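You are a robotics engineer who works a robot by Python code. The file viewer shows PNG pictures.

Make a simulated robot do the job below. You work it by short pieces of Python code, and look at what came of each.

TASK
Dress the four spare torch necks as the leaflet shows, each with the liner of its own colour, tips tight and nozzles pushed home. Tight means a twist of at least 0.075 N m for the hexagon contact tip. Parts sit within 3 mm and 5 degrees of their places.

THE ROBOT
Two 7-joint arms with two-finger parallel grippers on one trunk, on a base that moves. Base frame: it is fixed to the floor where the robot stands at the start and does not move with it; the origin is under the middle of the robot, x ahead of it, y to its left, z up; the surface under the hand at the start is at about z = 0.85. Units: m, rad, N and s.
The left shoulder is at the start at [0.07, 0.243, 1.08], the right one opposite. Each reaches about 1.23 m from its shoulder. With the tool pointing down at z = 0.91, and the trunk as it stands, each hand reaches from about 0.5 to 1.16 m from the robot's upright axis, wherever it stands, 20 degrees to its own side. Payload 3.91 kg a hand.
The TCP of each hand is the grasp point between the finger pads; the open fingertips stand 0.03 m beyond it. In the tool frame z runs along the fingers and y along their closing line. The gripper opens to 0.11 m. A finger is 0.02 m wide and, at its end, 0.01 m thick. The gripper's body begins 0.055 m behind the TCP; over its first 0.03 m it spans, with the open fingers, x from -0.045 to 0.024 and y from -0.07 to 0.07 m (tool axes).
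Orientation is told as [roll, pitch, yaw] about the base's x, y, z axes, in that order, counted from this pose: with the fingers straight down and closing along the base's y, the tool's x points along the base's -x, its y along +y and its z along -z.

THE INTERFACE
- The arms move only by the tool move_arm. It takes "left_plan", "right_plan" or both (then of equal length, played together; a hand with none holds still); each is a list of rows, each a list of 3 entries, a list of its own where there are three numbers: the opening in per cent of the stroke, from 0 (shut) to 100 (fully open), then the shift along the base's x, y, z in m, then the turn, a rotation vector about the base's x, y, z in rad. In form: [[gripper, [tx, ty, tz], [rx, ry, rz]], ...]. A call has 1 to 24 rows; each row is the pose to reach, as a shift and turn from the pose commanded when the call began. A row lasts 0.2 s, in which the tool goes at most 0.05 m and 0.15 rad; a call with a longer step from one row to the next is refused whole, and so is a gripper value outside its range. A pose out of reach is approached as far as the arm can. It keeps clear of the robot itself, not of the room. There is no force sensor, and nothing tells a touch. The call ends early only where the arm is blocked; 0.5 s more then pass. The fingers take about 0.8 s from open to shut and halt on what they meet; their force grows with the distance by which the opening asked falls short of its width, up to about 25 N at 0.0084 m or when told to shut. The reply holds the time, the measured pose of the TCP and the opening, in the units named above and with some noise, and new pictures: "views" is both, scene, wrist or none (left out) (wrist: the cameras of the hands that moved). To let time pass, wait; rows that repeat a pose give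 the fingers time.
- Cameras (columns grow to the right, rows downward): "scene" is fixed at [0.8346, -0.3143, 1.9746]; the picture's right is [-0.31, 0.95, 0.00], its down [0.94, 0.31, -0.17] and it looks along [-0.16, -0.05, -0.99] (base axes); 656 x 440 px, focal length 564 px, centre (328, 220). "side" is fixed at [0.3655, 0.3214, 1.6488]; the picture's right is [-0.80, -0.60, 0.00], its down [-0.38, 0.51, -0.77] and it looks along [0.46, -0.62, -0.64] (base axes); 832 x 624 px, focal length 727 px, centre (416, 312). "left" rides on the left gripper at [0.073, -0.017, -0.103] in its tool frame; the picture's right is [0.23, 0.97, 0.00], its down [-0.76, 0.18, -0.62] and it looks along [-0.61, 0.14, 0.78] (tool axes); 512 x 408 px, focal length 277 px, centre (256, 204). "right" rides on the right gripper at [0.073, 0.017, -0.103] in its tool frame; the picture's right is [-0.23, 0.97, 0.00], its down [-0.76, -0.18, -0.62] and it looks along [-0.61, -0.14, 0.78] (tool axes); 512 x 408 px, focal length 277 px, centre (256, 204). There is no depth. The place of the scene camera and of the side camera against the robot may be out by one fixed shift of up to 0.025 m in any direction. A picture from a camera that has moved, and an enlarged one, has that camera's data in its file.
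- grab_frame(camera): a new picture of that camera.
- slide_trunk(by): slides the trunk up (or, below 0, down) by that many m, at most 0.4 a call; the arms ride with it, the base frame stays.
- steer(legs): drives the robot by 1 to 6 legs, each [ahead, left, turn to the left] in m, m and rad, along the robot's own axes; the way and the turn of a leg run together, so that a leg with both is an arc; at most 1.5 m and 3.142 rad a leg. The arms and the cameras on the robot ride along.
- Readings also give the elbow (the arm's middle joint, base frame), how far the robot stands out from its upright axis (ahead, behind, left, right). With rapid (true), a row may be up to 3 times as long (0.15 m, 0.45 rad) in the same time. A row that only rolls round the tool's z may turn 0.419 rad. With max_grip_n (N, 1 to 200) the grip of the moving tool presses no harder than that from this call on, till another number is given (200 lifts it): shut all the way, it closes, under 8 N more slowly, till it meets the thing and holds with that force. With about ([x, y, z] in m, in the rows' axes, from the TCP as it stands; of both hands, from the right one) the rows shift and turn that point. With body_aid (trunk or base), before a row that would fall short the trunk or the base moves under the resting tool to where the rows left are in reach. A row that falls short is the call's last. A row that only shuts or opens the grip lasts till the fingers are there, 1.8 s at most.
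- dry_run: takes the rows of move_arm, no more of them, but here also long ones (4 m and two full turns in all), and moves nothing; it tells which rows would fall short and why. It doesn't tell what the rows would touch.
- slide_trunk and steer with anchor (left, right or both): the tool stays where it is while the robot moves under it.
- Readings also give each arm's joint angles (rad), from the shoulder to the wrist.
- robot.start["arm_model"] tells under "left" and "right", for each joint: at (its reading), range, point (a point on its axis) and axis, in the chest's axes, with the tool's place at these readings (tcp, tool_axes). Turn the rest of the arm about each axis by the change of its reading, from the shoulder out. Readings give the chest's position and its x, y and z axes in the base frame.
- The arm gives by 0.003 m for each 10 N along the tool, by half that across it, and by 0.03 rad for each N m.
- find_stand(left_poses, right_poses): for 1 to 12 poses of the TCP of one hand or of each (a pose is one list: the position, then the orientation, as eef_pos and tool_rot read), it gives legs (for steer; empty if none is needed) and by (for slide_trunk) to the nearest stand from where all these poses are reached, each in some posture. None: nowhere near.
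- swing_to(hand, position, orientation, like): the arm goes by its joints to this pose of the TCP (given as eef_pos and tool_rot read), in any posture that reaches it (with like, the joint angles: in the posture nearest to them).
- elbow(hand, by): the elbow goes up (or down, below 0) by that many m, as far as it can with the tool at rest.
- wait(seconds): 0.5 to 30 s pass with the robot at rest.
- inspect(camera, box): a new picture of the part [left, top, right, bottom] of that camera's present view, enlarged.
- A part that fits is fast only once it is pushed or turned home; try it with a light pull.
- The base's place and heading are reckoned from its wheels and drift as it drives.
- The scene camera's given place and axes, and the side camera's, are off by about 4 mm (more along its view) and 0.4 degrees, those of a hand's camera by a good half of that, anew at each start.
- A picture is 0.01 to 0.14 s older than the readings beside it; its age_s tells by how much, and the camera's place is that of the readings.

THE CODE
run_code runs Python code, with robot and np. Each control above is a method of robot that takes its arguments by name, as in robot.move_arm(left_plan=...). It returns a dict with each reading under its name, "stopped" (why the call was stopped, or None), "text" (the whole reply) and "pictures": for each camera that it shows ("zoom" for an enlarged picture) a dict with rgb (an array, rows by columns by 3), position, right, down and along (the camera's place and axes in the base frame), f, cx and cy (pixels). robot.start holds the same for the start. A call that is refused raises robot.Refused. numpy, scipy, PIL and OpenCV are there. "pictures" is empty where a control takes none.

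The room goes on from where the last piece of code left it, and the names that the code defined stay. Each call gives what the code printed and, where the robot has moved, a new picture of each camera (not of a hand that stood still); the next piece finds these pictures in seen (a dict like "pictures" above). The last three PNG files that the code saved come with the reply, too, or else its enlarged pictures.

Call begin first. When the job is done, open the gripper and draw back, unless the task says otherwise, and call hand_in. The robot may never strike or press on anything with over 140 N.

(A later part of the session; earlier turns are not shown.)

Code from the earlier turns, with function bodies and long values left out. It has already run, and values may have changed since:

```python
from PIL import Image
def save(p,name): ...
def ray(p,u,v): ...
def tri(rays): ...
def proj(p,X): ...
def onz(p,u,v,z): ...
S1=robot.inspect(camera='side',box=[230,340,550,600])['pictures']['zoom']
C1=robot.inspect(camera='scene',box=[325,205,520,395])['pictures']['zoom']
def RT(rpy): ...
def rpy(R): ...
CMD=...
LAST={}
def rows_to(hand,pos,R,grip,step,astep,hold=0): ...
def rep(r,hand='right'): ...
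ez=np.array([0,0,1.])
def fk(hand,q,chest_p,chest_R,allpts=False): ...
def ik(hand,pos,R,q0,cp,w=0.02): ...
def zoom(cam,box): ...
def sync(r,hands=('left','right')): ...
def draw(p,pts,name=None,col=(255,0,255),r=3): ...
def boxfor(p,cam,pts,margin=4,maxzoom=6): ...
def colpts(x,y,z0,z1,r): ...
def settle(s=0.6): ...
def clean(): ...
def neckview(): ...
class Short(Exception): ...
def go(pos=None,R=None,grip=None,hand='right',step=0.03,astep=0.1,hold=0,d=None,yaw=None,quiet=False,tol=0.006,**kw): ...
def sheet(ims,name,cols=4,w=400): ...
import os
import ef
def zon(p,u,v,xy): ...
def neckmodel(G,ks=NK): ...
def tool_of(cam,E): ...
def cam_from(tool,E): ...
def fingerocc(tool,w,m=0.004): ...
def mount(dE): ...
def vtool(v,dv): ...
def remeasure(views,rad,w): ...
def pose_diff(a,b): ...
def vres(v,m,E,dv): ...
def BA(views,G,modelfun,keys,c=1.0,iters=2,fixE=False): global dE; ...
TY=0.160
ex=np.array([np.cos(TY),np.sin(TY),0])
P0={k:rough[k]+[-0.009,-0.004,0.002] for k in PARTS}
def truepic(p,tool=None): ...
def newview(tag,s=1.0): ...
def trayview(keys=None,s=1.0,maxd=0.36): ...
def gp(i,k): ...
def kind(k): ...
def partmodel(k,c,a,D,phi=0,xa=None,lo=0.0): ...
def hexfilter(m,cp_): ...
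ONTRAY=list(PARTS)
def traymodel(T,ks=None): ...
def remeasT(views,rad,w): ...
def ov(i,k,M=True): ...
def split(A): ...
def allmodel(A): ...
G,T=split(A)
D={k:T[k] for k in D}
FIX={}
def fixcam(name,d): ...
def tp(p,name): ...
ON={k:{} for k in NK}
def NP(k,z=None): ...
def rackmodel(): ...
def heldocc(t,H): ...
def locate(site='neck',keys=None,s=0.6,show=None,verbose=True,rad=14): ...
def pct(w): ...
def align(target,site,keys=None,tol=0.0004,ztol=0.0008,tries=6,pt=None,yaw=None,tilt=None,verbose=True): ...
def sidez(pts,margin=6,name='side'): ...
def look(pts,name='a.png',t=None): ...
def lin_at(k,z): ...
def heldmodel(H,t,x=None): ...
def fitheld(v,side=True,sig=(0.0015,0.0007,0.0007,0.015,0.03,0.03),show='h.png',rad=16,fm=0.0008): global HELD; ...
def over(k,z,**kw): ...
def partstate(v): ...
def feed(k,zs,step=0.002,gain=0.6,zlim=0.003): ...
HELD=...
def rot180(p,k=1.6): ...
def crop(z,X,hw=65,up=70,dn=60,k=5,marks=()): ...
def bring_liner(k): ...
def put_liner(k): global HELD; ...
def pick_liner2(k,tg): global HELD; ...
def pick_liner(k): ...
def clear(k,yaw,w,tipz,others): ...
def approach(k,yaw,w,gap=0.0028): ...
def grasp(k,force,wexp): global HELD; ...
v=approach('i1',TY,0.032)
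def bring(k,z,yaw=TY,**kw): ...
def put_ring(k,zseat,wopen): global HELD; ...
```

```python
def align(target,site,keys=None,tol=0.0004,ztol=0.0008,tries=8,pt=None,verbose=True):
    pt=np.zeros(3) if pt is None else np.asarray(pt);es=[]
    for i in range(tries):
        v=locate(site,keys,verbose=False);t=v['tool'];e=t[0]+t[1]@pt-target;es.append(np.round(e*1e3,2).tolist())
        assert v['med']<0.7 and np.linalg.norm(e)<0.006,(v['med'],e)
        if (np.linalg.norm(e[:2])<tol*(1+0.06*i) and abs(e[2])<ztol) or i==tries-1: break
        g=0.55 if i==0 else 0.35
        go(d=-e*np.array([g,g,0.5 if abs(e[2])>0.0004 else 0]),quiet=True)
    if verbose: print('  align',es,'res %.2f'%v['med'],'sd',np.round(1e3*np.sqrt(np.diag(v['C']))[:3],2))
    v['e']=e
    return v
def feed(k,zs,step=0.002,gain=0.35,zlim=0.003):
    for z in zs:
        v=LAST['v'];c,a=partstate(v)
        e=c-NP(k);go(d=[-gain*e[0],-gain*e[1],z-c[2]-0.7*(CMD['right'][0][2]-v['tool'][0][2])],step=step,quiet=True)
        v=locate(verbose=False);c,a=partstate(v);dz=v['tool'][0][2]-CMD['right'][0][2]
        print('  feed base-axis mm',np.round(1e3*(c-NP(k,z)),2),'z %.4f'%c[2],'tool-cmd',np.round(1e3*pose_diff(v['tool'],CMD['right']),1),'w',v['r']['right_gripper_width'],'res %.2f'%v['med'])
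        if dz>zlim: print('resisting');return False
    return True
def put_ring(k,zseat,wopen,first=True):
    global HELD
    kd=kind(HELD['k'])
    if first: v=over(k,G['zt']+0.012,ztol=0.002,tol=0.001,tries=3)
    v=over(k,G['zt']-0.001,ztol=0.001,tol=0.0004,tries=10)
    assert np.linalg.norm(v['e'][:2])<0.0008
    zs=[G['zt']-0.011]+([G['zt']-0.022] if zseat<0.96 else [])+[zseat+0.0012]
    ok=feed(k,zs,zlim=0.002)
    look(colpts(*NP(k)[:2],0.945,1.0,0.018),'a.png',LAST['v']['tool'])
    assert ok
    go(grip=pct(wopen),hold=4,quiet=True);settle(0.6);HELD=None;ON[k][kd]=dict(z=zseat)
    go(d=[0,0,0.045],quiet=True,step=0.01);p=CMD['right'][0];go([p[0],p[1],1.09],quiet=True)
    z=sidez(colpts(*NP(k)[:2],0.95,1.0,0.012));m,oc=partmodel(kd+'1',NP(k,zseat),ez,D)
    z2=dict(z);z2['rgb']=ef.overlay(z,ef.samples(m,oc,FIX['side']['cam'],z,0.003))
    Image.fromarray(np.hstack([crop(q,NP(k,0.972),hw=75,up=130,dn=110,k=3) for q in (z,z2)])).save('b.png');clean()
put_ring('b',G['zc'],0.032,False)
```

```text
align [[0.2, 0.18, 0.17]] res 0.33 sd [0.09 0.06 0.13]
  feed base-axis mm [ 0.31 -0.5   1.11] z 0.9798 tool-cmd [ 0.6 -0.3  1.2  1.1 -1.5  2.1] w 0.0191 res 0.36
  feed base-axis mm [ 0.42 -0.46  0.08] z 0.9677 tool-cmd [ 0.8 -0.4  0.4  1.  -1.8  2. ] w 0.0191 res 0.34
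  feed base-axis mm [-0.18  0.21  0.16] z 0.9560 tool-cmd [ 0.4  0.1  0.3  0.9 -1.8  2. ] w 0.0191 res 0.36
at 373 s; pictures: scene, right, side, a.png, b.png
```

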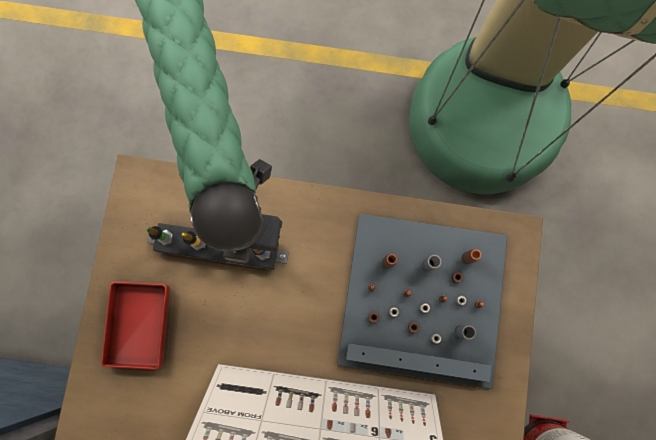

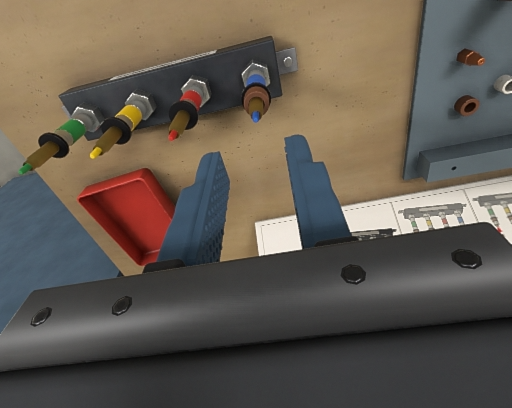

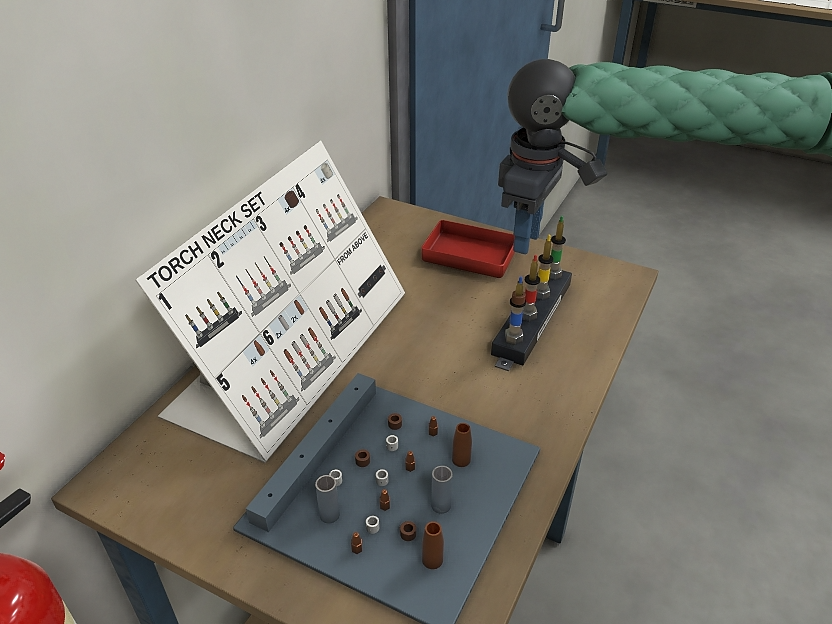

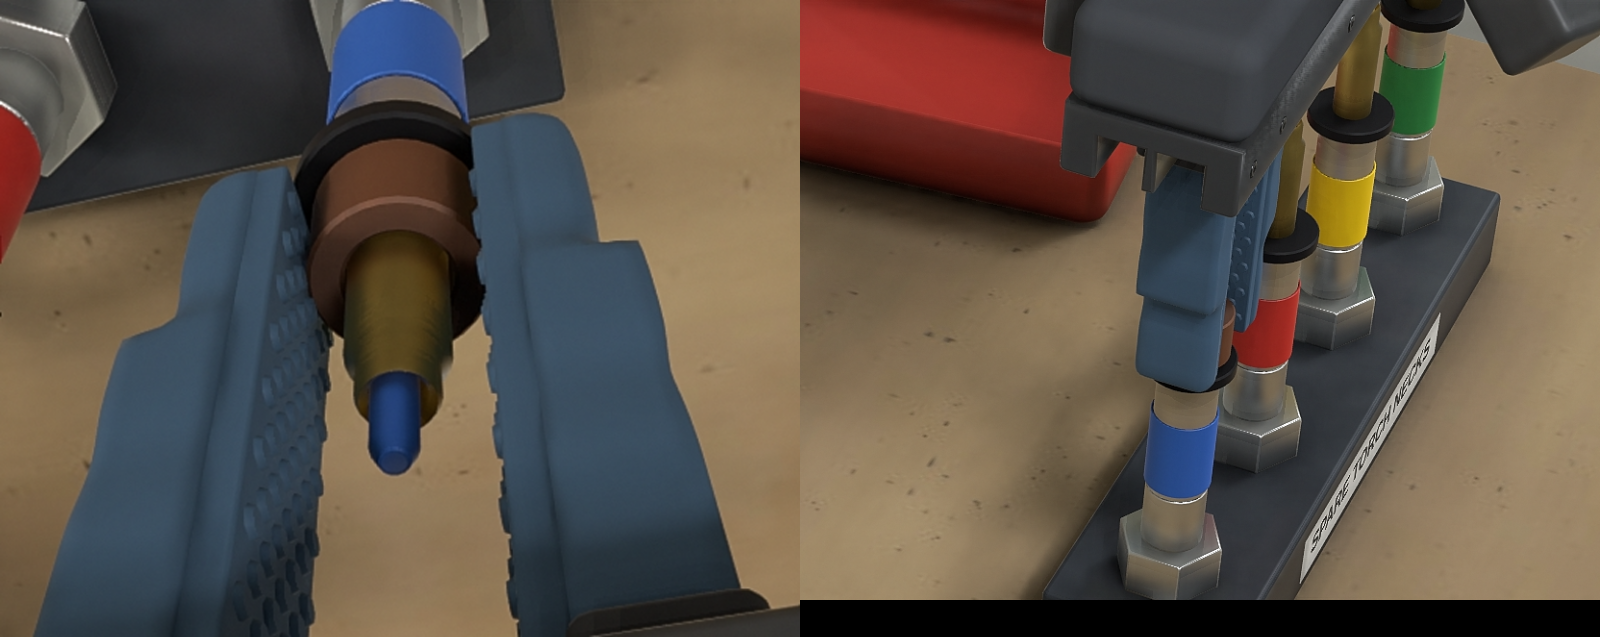

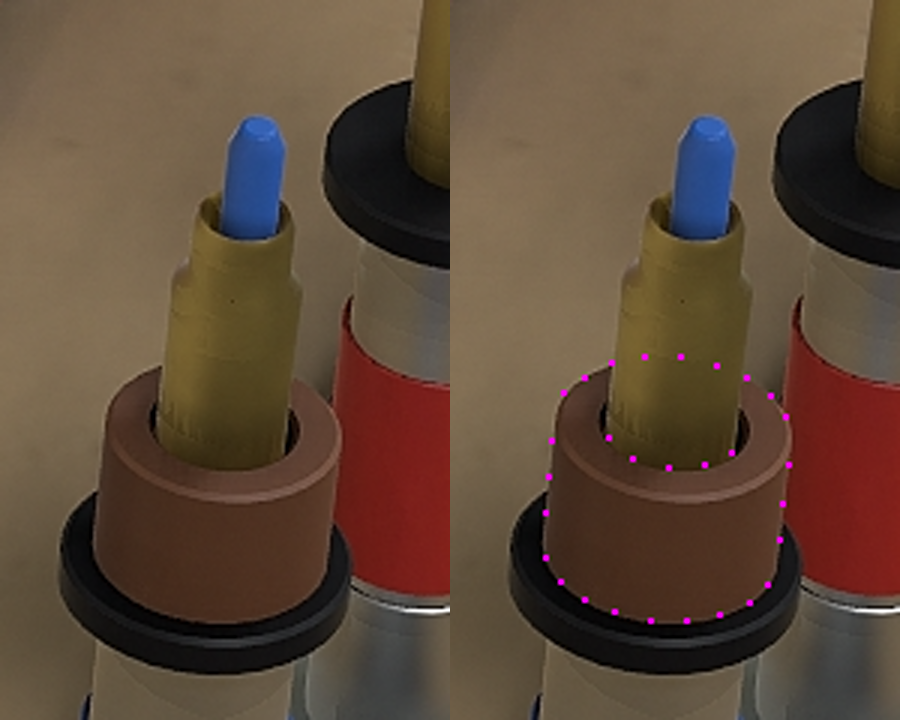

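```python
SR=(0.001,0.0005,0.0007,0.015,0.03,0.03)
v=approach('i2',TY-0.5,0.030)
grasp('i2',12,0.020)
bring('r',G['zt']+0.025,sig=SR)
```

```text
loc [ 0.8041 -0.2333  0.9762] -cmd [ 0.79  0.34  1.22 -2.86 -0.8   6.22] -read [-0.49  0.33  0.28] sd [0.15 0.14 0.11] res 0.32 n 369 w 0.0298
loc [ 0.804  -0.2326  0.8951] -cmd [ 1.02  1.19 -0.05 -3.68  0.4   5.76] -read [-0.11 -0.23  0.92] sd [0.04 0.04 0.06] res 0.29 n 330 w 0.0298
  align [[-0.29, 0.34, 0.27]] res 0.32 sd [0.04 0.04 0.06]
t 384.9 right pos [0.8026, -0.2335, 0.8909] err mm [ 0.   0.9 -0.3] rot [0.0, 0.003, -0.342] w 0.0193 q [1.306, 0.798, -1.524, 1.7, 1.361, -1.447, 1.257]
loc [ 0.7633 -0.5398  1.0479] -cmd [ 1.3  -0.66  0.19 -4.45  2.66 -2.55] -read [-0.66 -0.28 -0.44] sd [0.07 0.07 0.08] res 0.26 n 1017 w 0.0193
held i2 c [-0.14 -0.06 33.3 ] a [ 0.0074  0.0028 -1.    ] phi 0.000 dx [ 0.33  0.03  0.24  6.75 -8.39  0.  ] sd [ 0.09  0.05  0.14  5.52  5.14 30.  ] res 0.31 [147, 39]
at 394 s; pictures: scene, right, side, h.png
```

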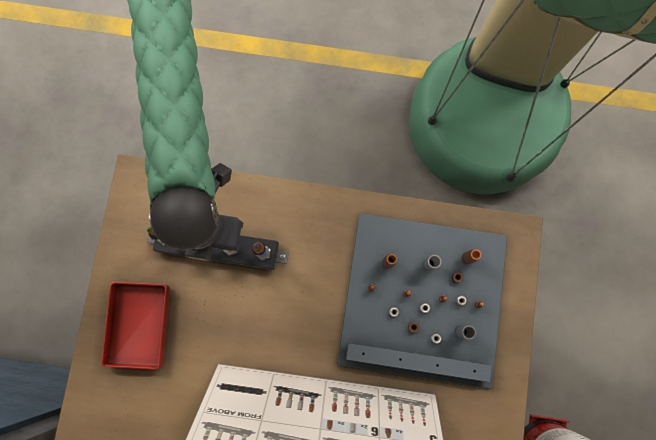

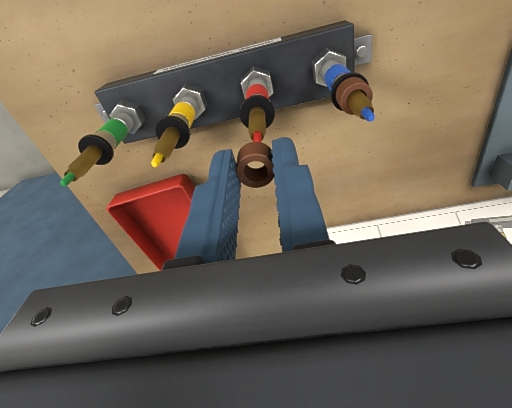

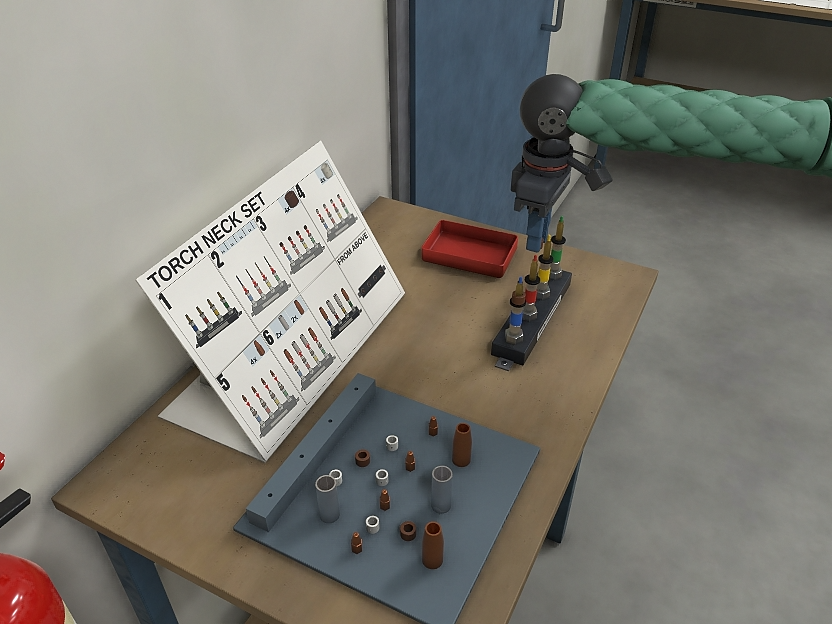

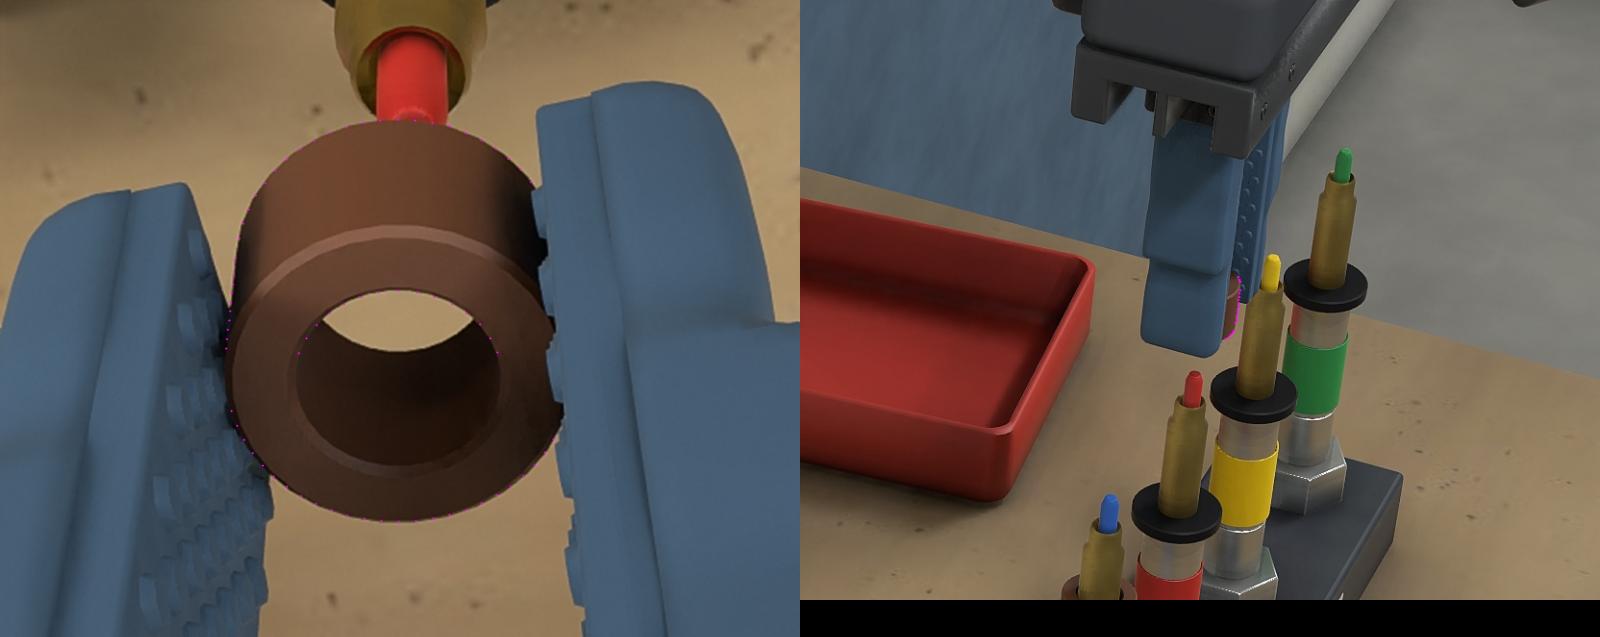

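```python
put_ring('r',G['zc'],0.032)
v=approach('i3',TY-0.3,0.030)
grasp('i3',12,0.020)
bring('y',G['zt']+0.025,sig=SR)
```

```text
align [[0.62, 0.17, 0.2]] res 0.27 sd [0.07 0.07 0.07]
  align [[0.25, 0.33, -0.44], [0.06, 0.35, -0.26]] res 0.27 sd [0.06 0.07 0.07]
  feed base-axis mm [-0.5   0.43  0.38] z 0.9790 tool-cmd [ 0.3  0.7  0.3 -4.6  2.3 -2.6] w 0.0193 res 0.29
  feed base-axis mm [-0.63  0.39 -0.03] z 0.9676 tool-cmd [-0.   0.8  0.1 -4.7  2.1 -2.6] w 0.0193 res 0.30
  feed base-axis mm [-0.11  0.27  0.29] z 0.9561 tool-cmd [ 0.3  0.8  0.3 -4.3  2.1 -2.5] w 0.0193 res 0.32
loc [ 0.7978 -0.1536  0.9741] -cmd [-0.19  1.47 -0.93 -0.49  5.29  5.05] -read [ 0.49  0.33 -0.07] sd [0.05 0.1  0.05] res 0.33 n 659 w 0.0302
loc [ 0.7986 -0.1553  0.8961] -cmd [ 0.55  0.5   0.9  -1.    4.08  5.18] -read [-0.71 -0.37  0.89] sd [0.03 0.03 0.04] res 0.41 n 459 w 0.0302
  align [[0.49, 0.35, 0.6]] res 0.42 sd [0.03 0.03 0.05]
t 420.4 right pos [0.798, -0.1542, 0.8912] err mm [0.3 1.5 0.5] rot [-0.004, 0.001, -0.137] w 0.019 q [1.325, 0.693, -1.545, 1.705, 1.356, -1.463, 1.159]
loc [ 0.7722 -0.601   1.0479] -cmd [-0.07  1.19 -0.12 -0.33 -2.13  0.07] -read [-0.08  0.32 -0.43] sd [0.07 0.07 0.07] res 0.25 n 963 w 0.0191
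held i3 c [ 0.01 -0.05 33.65] a [ 0.006   0.0009 -1.    ] phi 0.000 dx [-0.26 -0.02  0.25  2.57 -2.13  0.  ] sd [ 0.09  0.05  0.15  5.52  5.06 30.  ] res 0.32 [150, 38]
at 431 s; pictures: scene, right, side, a.png, b.png, h.png
```

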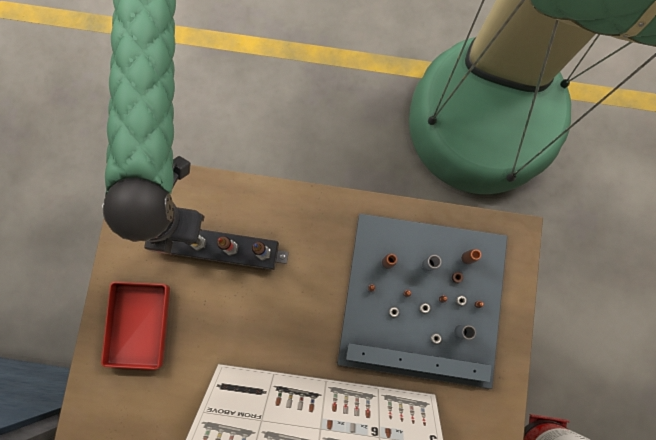

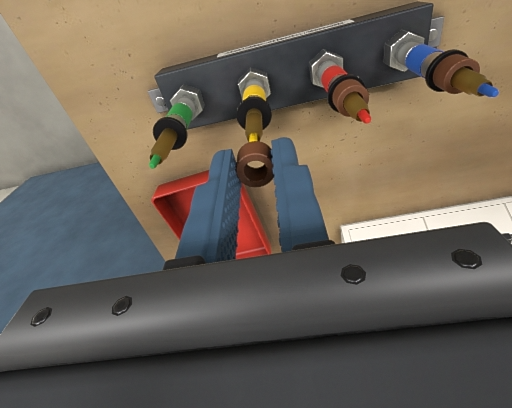

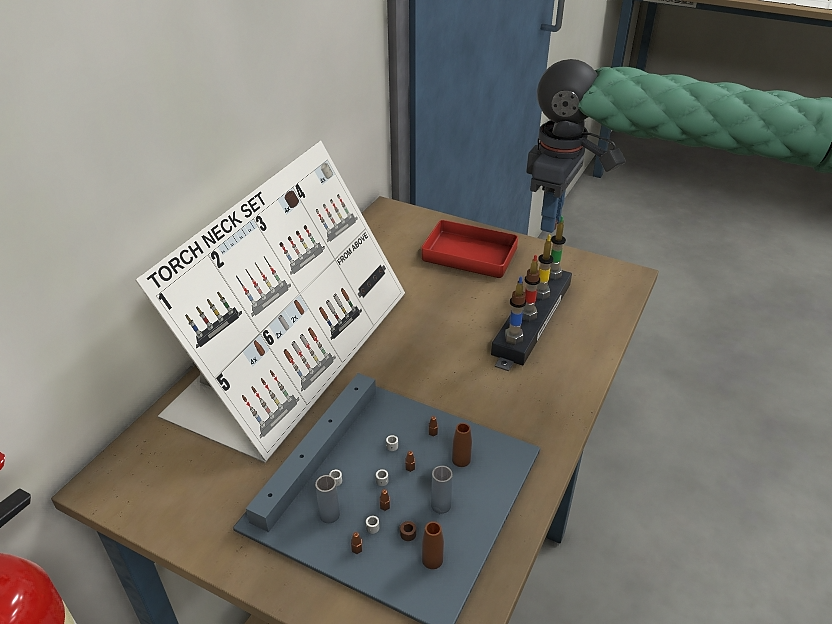

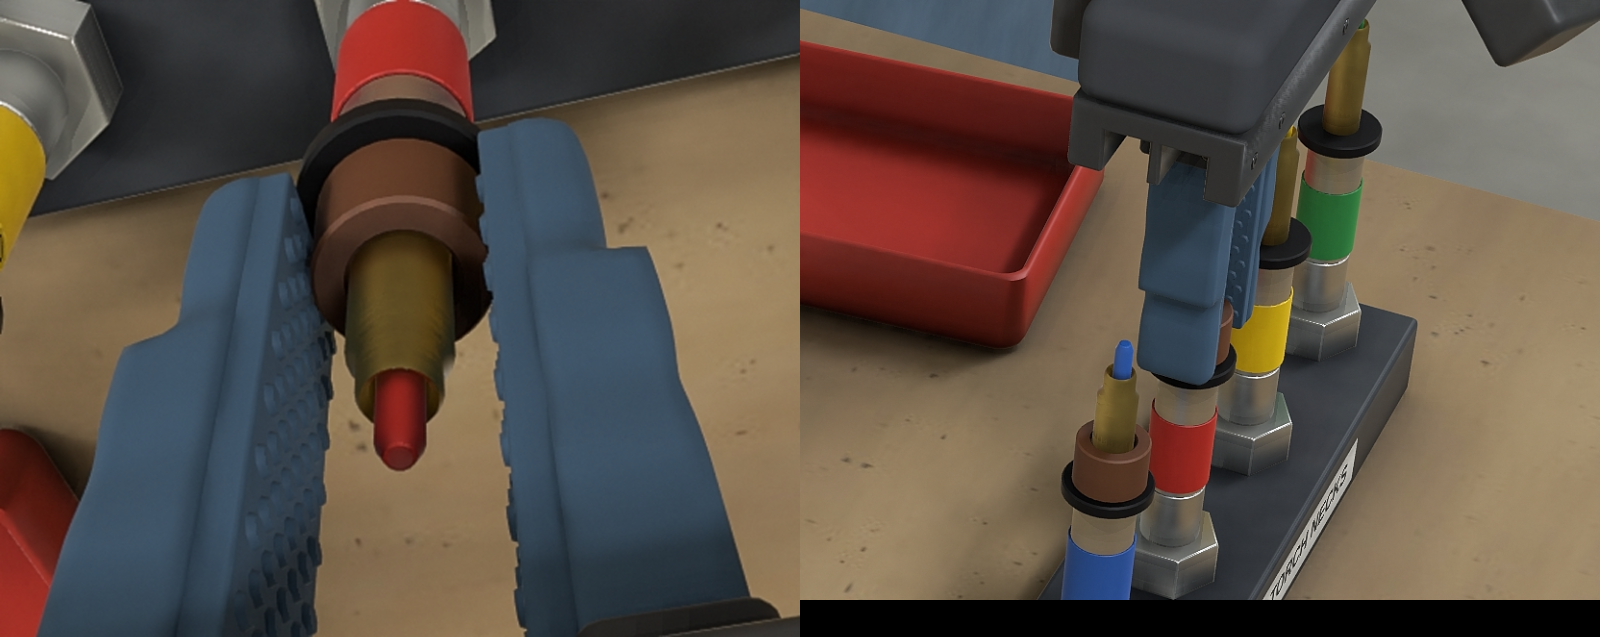

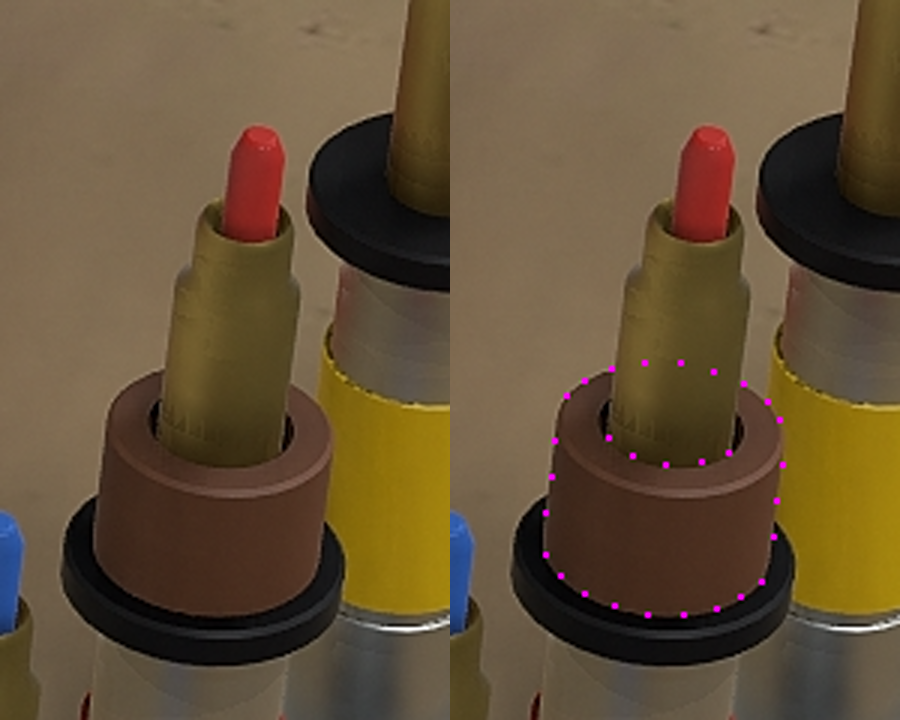

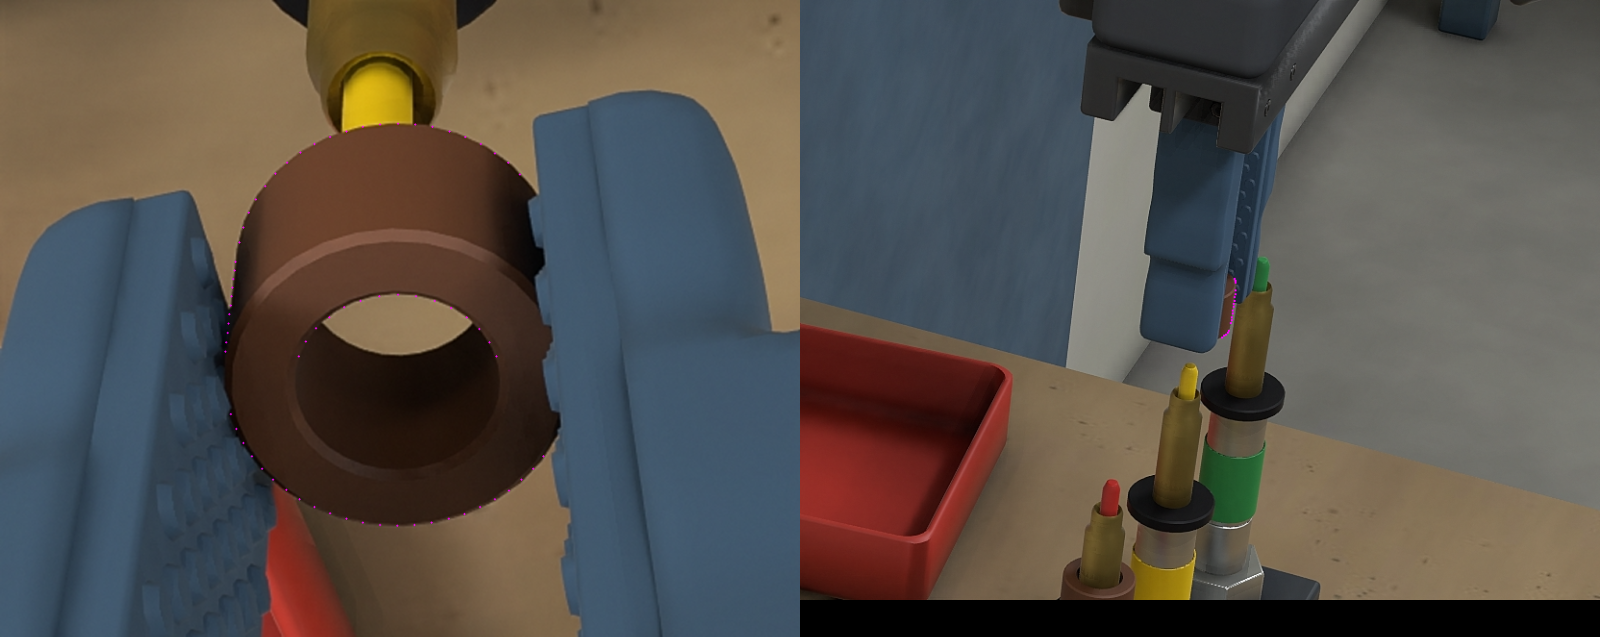

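```python
def fixelbow():
    r=settle(0.5);q3=r['right_joint angles'][2]
    if q3>-1.5:
        r=robot.elbow(hand='right',by=float(min(0.1,(q3+1.75)*0.2)));LAST['r']=r;rep(r)
put_ring('y',G['zc'],0.032);fixelbow()
v=approach('i4',TY-0.25,0.030)
grasp('i4',12,0.020)
bring('g',G['zt']+0.025,sig=SR,show=None)
os.remove('a.png')
```

```text
align [[-0.69, 0.61, 1.01]] res 0.24 sd [0.06 0.07 0.07]
  align [[-0.07, 0.28, 0.25]] res 0.24 sd [0.06 0.07 0.07]
  feed base-axis mm [-0.09  0.5   0.1 ] z 0.9787 tool-cmd [-0.5  1.2  0.3 -0.4 -2.1  0.2] w 0.0191 res 0.25
  feed base-axis mm [ 0.54 -0.14  0.47] z 0.9681 tool-cmd [ 0.2  0.7  0.6 -0.5 -1.1 -0. ] w 0.0191 res 0.26
  feed base-axis mm [ 0.36 -0.37  0.4 ] z 0.9562 tool-cmd [ 0.1  0.5  0.6 -0.4 -2.2  0.1] w 0.0191 res 0.28
t 446.5 right pos [0.7724, -0.602, 1.0899] err mm [-0.   1.  -0.1] rot [0.001, -0.003, 0.16] w 0.0321 q [1.375, 1.225, -1.26, 1.597, 1.504, -1.691, 0.195]
loc [ 0.6795 -0.1006  0.9759] -cmd [-0.26  0.06  0.87 -3.68 -2.37  0.33] -read [-0.24 -0.69 -0.28] sd [0.04 0.04 0.06] res 0.23 n 977 w 0.0299
loc [ 0.6808 -0.101   0.8969] -cmd [ 0.88 -0.31  1.72 -3.6  -2.86  0.43] -read [ 0.15 -0.77  0.59] sd [0.03 0.02 0.04] res 0.35 n 644 w 0.0299
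  align [[0.38, 0.47, 0.06], [0.36, 0.48, 0.11]] res 0.39 sd [0.03 0.02 0.05]
t 462.5 right pos [0.679, -0.1, 0.8902] err mm [-0.1  0.8  0. ] rot [0.001, 0.003, -0.088] w 0.018 q [1.185, 0.703, -1.435, 1.967, 1.253, -1.569, 1.333]
loc [ 0.7832 -0.6652  1.047 ] -cmd [ 0.63  0.17 -0.55 -5.57  1.91  2.6 ] -read [ 0.26 -0.27 -0.24] sd [0.08 0.06 0.11] res 0.24 n 737 w 0.0180
held i4 c [ 0.13 -0.06 33.4 ] a [ 0.008   0.0007 -1.    ] phi 0.000 dx [ -0.14  -0.01   0.49   3.95 -11.12   0.  ] sd [ 0.09  0.05  0.15  5.81  4.99 30.  ] res 0.26 [137, 37]
at 473 s; pictures: scene, right, side, b.png
```

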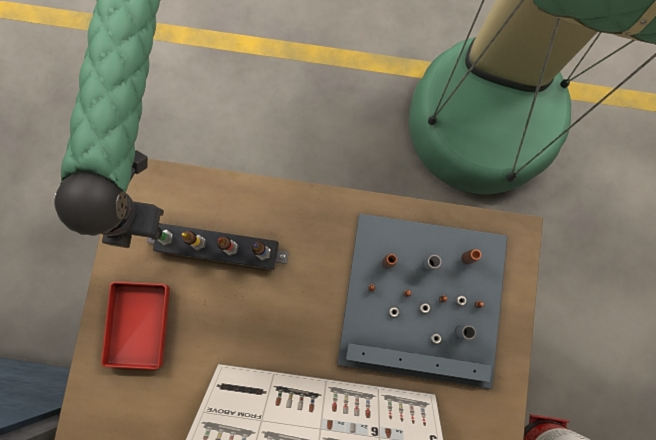

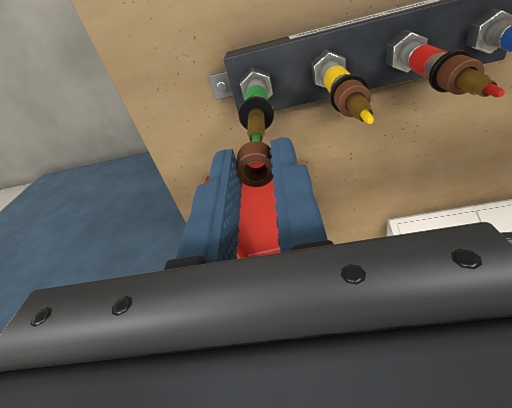

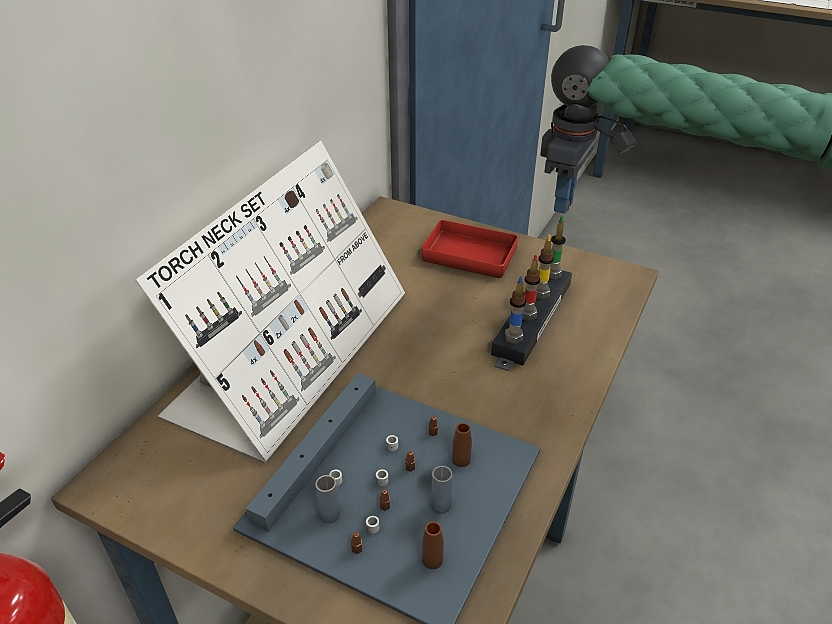

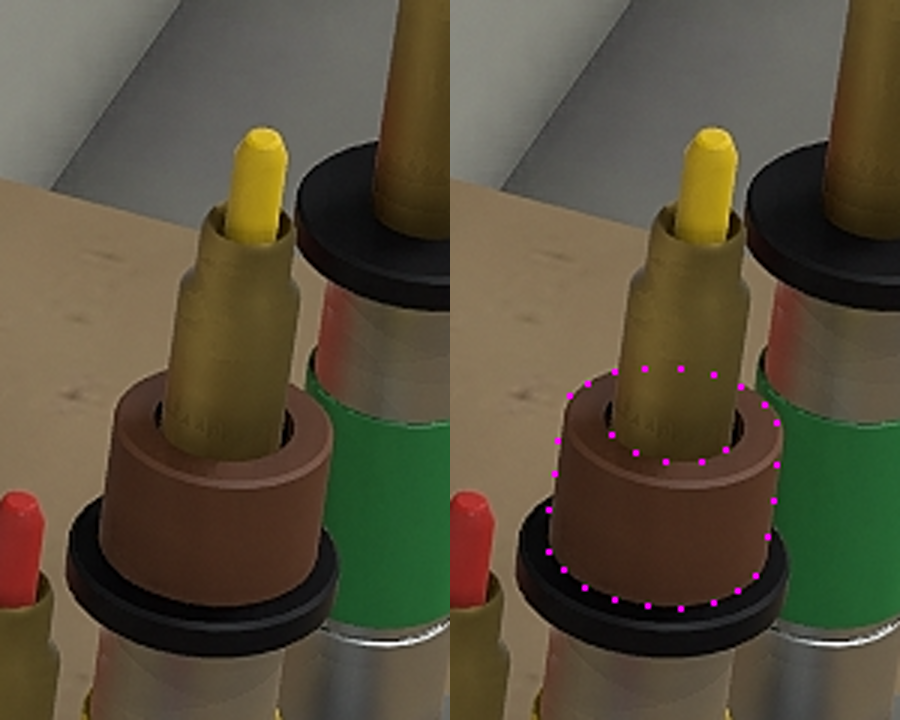

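```python
put_ring('g',G['zc'],0.032);os.remove('a.png')
go([0.76,-0.42,1.09],quiet=True);r=settle();rep(r);print(r['right_elbow'])
r=robot.elbow(hand='right',by=0.10);print(r['text'])
for k in ('d1','d2','d3','d4'):
    print(k,[(round(dy,2),)+tuple(map(str,clear(k,TY+dy,0.026,0.861,ONTRAY))) for dy in np.arange(-1.8,1.9,0.2)])
```

```text
align [[-0.17, 0.01, -0.22]] res 0.18 sd [0.08 0.07 0.11]
  align [[-0.51, 0.32, -0.09], [0.32, 0.27, -0.18]] res 0.18 sd [0.08 0.07 0.12]
  feed base-axis mm [ 0.26 -0.33  0.3 ] z 0.9789 tool-cmd [ 0.2 -0.   0.2 -4.8  2.3  2.5] w 0.018 res 0.19
  feed base-axis mm [ 0.26 -0.31 -0.17] z 0.9675 tool-cmd [ 0.3 -0.1 -0.1 -5.   2.1  2.5] w 0.018 res 0.19
  feed base-axis mm [0.38 0.19 0.98] z 0.9568 tool-cmd [ 0.5  0.3  0.9 -5.7  2.8  2.1] w 0.018 res 0.22
t 491.8 right pos [0.7597, -0.4208, 1.0913] err mm [-0.3 -0.8  1.3] rot [0.002, 0.004, 0.162] w 0.032 q [1.395, 1.096, -1.272, 1.805, 1.524, -1.723, 0.531]
[0.3464, -0.7061, 1.2134]
time: 493.4
left_eef_pos: [0.7591, 0.4221, 1.3325]
left_tool_rot: [0.002, 0.002, 0.001]
left_gripper_width: 0.1101
left_joint angles: [1.939, 1.037, -1.539, 1.676, 1.796, -1.888, 0.677]
left_elbow: [0.3562, 0.6885, 1.362]
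right_eef_pos: [0.7597, -0.4208, 1.0913]
right_tool_rot: [0.002, 0.004, 0.162]
right_gripper_width: 0.032
right_joint angles: [1.395, 1.096, -1.272, 1.805, 1.524, -1.723, 0.531]
right_elbow: [0.3464, -0.7061, 1.2134]
trunk travel left (down, up): [-0.696, 0.244]
robot x, y, heading: [-0.0028, -0.0021, 0.001]
stands out: [0.823, 0.27, 0.773, 0.798]
chest position: [0.0115, -0.0003, 1.2493]
chest axes: [[1.0, 0.0, -0.009], [0.0, 1.0, 0.0001], [0.009, -0.0001, 1.0]]
d1 [(np.float64(-1.8), '2.5', 't2'), (np.float64(-1.6), '3.7', 't2'), (np.float64(-1.4), '9.1', 't2'), (np.float64(-1.2), '15.3', 't2'), (np.float64(-1.0), '20.4', 't2'), (np.float64(-0.8), '21.8', 't1'), (np.float64(-0.6), '22.2', 't1'), (np.float64(-0.4), '20.7', 't1'), (np.float64(-0.2), '21.4', 't1'), (np.float64(-0.0), '20.8', 't2'), (np.float64(0.2), '15.9', 't2'), (np.float64(0.4), '9.7', 't2'), (np.float64(0.6), '4.1', 't2'), (np.float64(0.8), '2.4', 't2'), (np.float64(1.0), '3.9', 't2'), (np.float64(1.2), '3.7', 't2'), (np.float64(1.4), '2.2', 't2'), (np.float64(1.6), '5.0', 't2'), (np.float64(1.8), '11.0', 't2')]
d2 [(np.float64(-1.8), '8.5', 't3'), (np.float64(-1.6), '13.8', 't3'), (np.float64(-1.4), '14.6', 't2'), (np.float64(-1.2), '8.4', 't2'), (np.float64(-1.0), '2.9', 't2'), (np.float64(-0.8), '1.8', 't2'), (np.float64(-0.6), '3.1', 't2'), (np.float64(-0.4), '2.7', 't2'), (np.float64(-0.2), '1.4', 't2'), (np.float64(-0.0), '4.3', 't3'), (np.float64(0.2), '-1.5', 't3'), (np.float64(0.4), '-1.3', 't3'), (np.float64(0.6), '-0.5', 't3'), (np.float64(0.8), '-1.3', 't3'), (np.float64(1.0), '-1.6', 't3'), (np.float64(1.2), '4.1', 't3'), (np.float64(1.4), '10.2', 't3'), (np.float64(1.6), '15.1', 't3'), (np.float64(1.8), '12.9', 't2')]
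d3 [(np.float64(-1.8), '18.5', 'ng2'), (np.float64(-1.6), '23.8', 'ng2'), (np.float64(-1.4), '26.7', 'd2'), (np.float64(-1.2), '28.4', 'd2'), (np.float64(-1.0), '28.0', 'ng2'), (np.float64(-0.8), '25.2', 'ng2'), (np.float64(-0.6), '20.6', 'ng2'), (np.float64(-0.4), '14.3', 'ng2'), (np.float64(-0.2), '8.7', 'ng2'), (np.float64(-0.0), '5.2', 'ng2'), (np.float64(0.2), '5.6', 'ng2'), (np.float64(0.4), '6.7', 'ng2'), (np.float64(0.6), '5.7', 'ng2'), (np.float64(0.8), '5.1', 'ng2'), (np.float64(1.0), '8.4', 'ng2'), (np.float64(1.2), '13.9', 'ng2'), (np.float64(1.4), '20.2', 'ng2'), (np.float64(1.6), '25.0', 'ng2'), (np.float64(1.8), '27.1', 'd2')]
d4 [(np.float64(-1.8), '11.7', 'ng2'), (np.float64(-1.6), '12.6', 'ng2'), (np.float64(-1.4), '13.4', 'ng2'), (np.float64(-1.2), '12.0', 'ng2'), (np.float64(-1.0), '9.5', 't4'), (np.float64(-0.8), '4.9', 't4'), (np.float64(-0.6), '-0.7', 't4'), (np.float64(-0.4), '-6.9', 't4'), (np.float64(-0.2), '-6.0', 't4'), (np.float64(-0.0), '-5.8', 't4'), (np.float64(0.2), '-7.0', 't4'), (np.float64(0.4), '-6.4', 't3'), (np.float64(0.6), '-0.2', 't3'), (np.float64(0.8), '5.5', 't3'), (np.float64(1.0), '10.3', 't3'), (np.float64(1.2), '13.1', 'ng2'), (np.float64(1.4), '11.7', 'ng2'), (np.float64(1.6), '13.1', 'ng2'), (np.float64(1.8), '13.2', 'ng2')]
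at 493 s; pictures: scene, right, side, b.png
```

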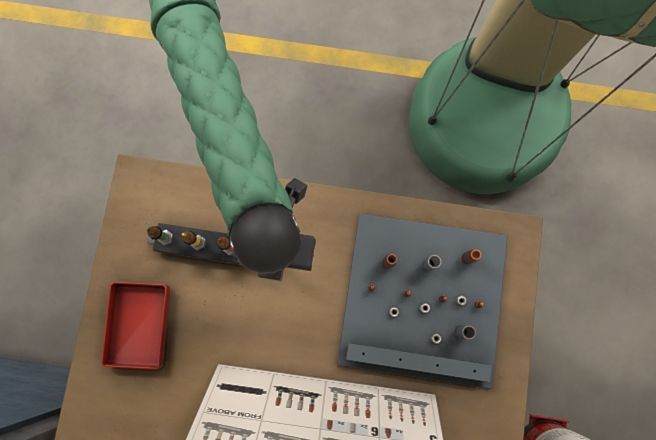

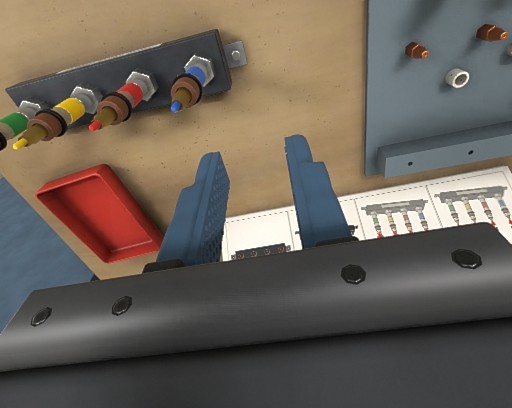

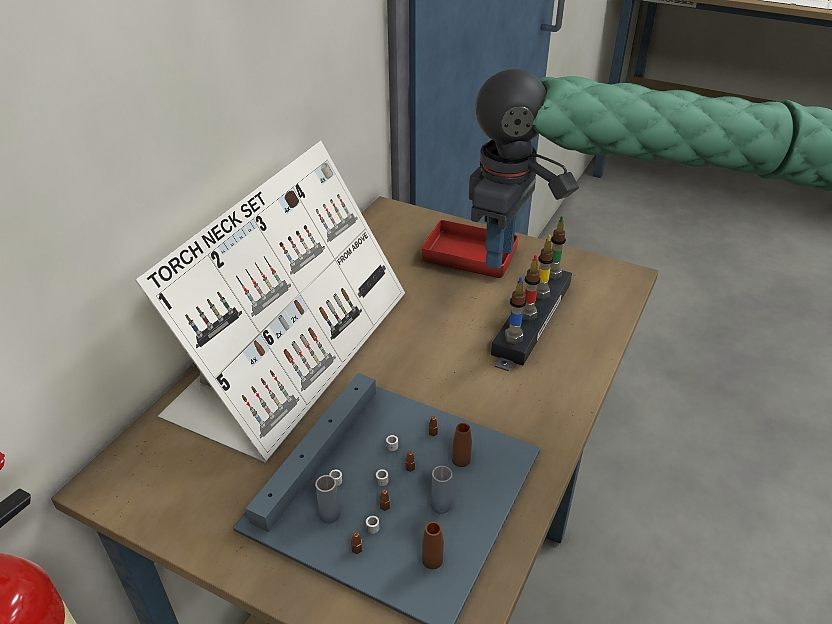

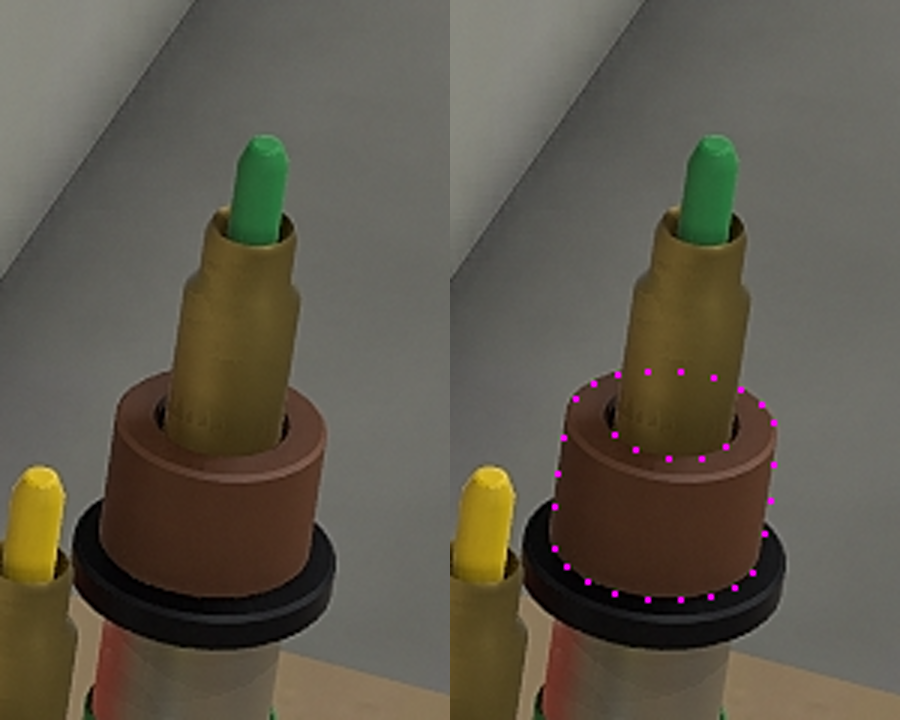

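```python
for a,b in (((380,96),(157,321)),((118,430),(487,371))):
    x,e=tri([ray(tp(S1,'side'),*a),ray(tp(C1,'scene'),*b)]);print(x,e,'gap to d3 centre',(x-P0['d3'])@ex)
v=approach('d1',TY-0.2,0.027)
grasp('d1',10,0.0164)
bring('b',G['zt']+0.025,sig=SR)
```

```text
[ 0.8652 -0.2662  0.8863] [np.float64(8.12043782948484e-05), np.float64(8.12043782947083e-05)] gap to d3 centre 0.034164415739144374
[ 0.8209 -0.0003  0.8858] [np.float64(4.990502155605653e-05), np.float64(4.990502155603153e-05)] gap to d3 centre 0.032852784184371354
loc [ 0.7822 -0.1995  0.9753] -cmd [ 0.44 -0.03  0.28 -4.9   0.77  3.41] -read [-1.21  0.49  0.79] sd [0.08 0.1  0.07] res 0.31 n 517 w 0.0274
loc [ 0.7822 -0.1997  0.8958] -cmd [ 0.6  -0.26  0.57 -5.48  0.51  3.49] -read [0.34 0.33 0.7 ] sd [0.02 0.03 0.05] res 0.32 n 400 w 0.0274
  align [[0.05, 0.2, 0.75]] res 0.34 sd [0.02 0.03 0.05]
t 505.3 right pos [0.782, -0.1988, 0.8911] err mm [0.6 0.5 0.2] rot [0.005, -0.002, -0.036] w 0.0158 q [1.222, 0.77, -1.403, 1.759, 1.304, -1.531, 1.009]
loc [ 0.752  -0.4755  1.0479] -cmd [ 0.21  0.55 -0.32  2.11  0.09  0.81] -read [-0.03  0.32 -0.02] sd [0.1  0.07 0.14] res 0.32 n 823 w 0.0158
held d1 c [ 0.07 -0.06 34.2 ] a [ 0.0254 -0.0058 -0.9997] phi 0.000 dx [  0.38  -0.07   0.65  -0.32 -25.11   0.  ] sd [ 0.12  0.05  0.2   5.32  4.96 30.  ] res 0.40 [130, 25]
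at 514 s; pictures: scene, right, side, h.png
```

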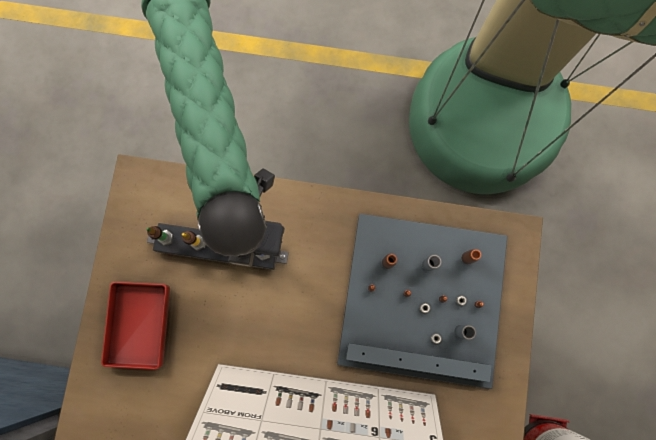

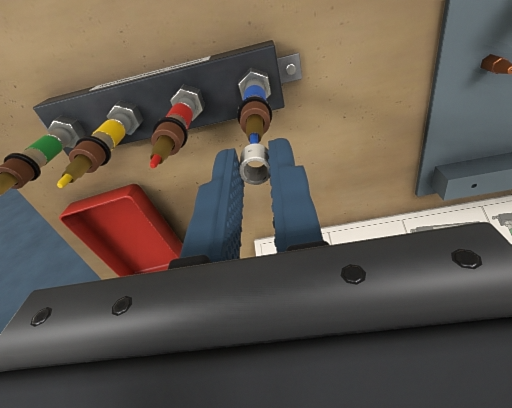

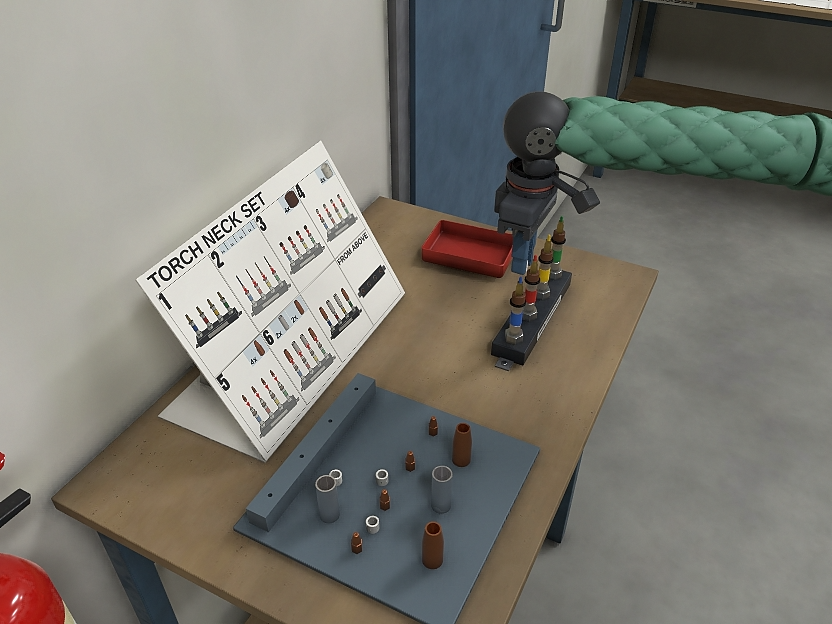

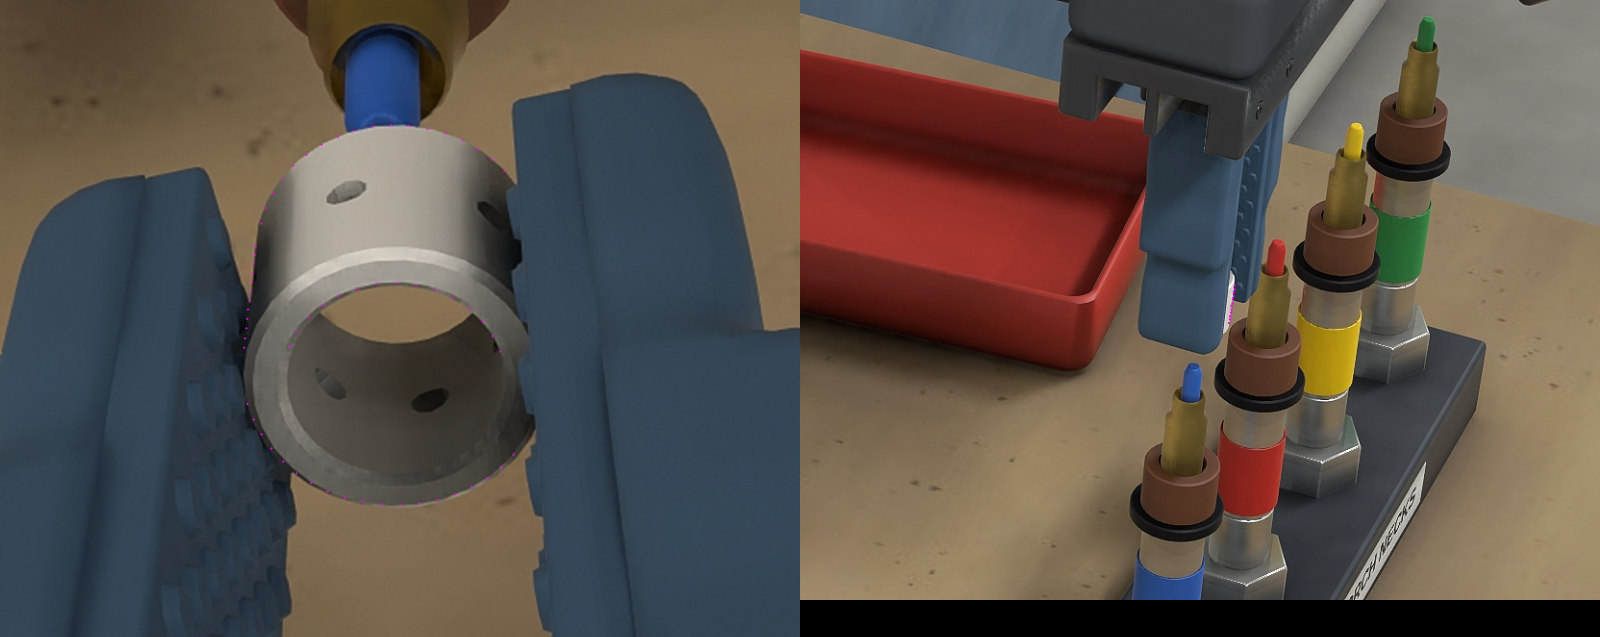

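```python
ZD=G['zc']+0.014
put_ring('b',ZD,0.028)
v=approach('d2',TY+1.6,0.026)
look(colpts(*P0['d2'][:2],0.858,0.89,0.04),'c.png',v['tool'])
```

```text
align [[-0.09, 0.26, 0.29]] res 0.31 sd [0.1  0.07 0.14]
  align [[0.86, 0.62, 0.62], [0.81, 0.62, 0.64], [0.08, -0.36, -0.1]] res 0.33 sd [0.09 0.07 0.13]
  feed base-axis mm [-0.04 -0.3   0.7 ] z 0.9793 tool-cmd [ 0.7  0.4  0.9  2.4 -0.3  0.9] w 0.0158 res 0.31
  feed base-axis mm [-0.06  0.33  0.38] z 0.9702 tool-cmd [ 0.7  1.   0.6  1.3 -1.4  0.8] w 0.0158 res 0.33
loc [ 0.7561 -0.1455  0.9763] -cmd [-0.13 -0.61  1.35 -0.9  -1.16 -0.38] -read [ 0.06 -0.63 -0.2 ] sd [0.07 0.07 0.06] res 0.33 n 785 w 0.0267
loc [ 0.7568 -0.1439  0.8943] -cmd [ 0.52  0.69 -0.86 -0.96 -0.47 -1.96] -read [-0.04 -0.71  0.27] sd [0.04 0.05 0.08] res 0.39 n 259 w 0.0267
  align [[0.42, -0.1, 0.48]] res 0.43 sd [0.04 0.06 0.08]
at 538 s; pictures: scene, right, side, a.png, b.png, c.png
```

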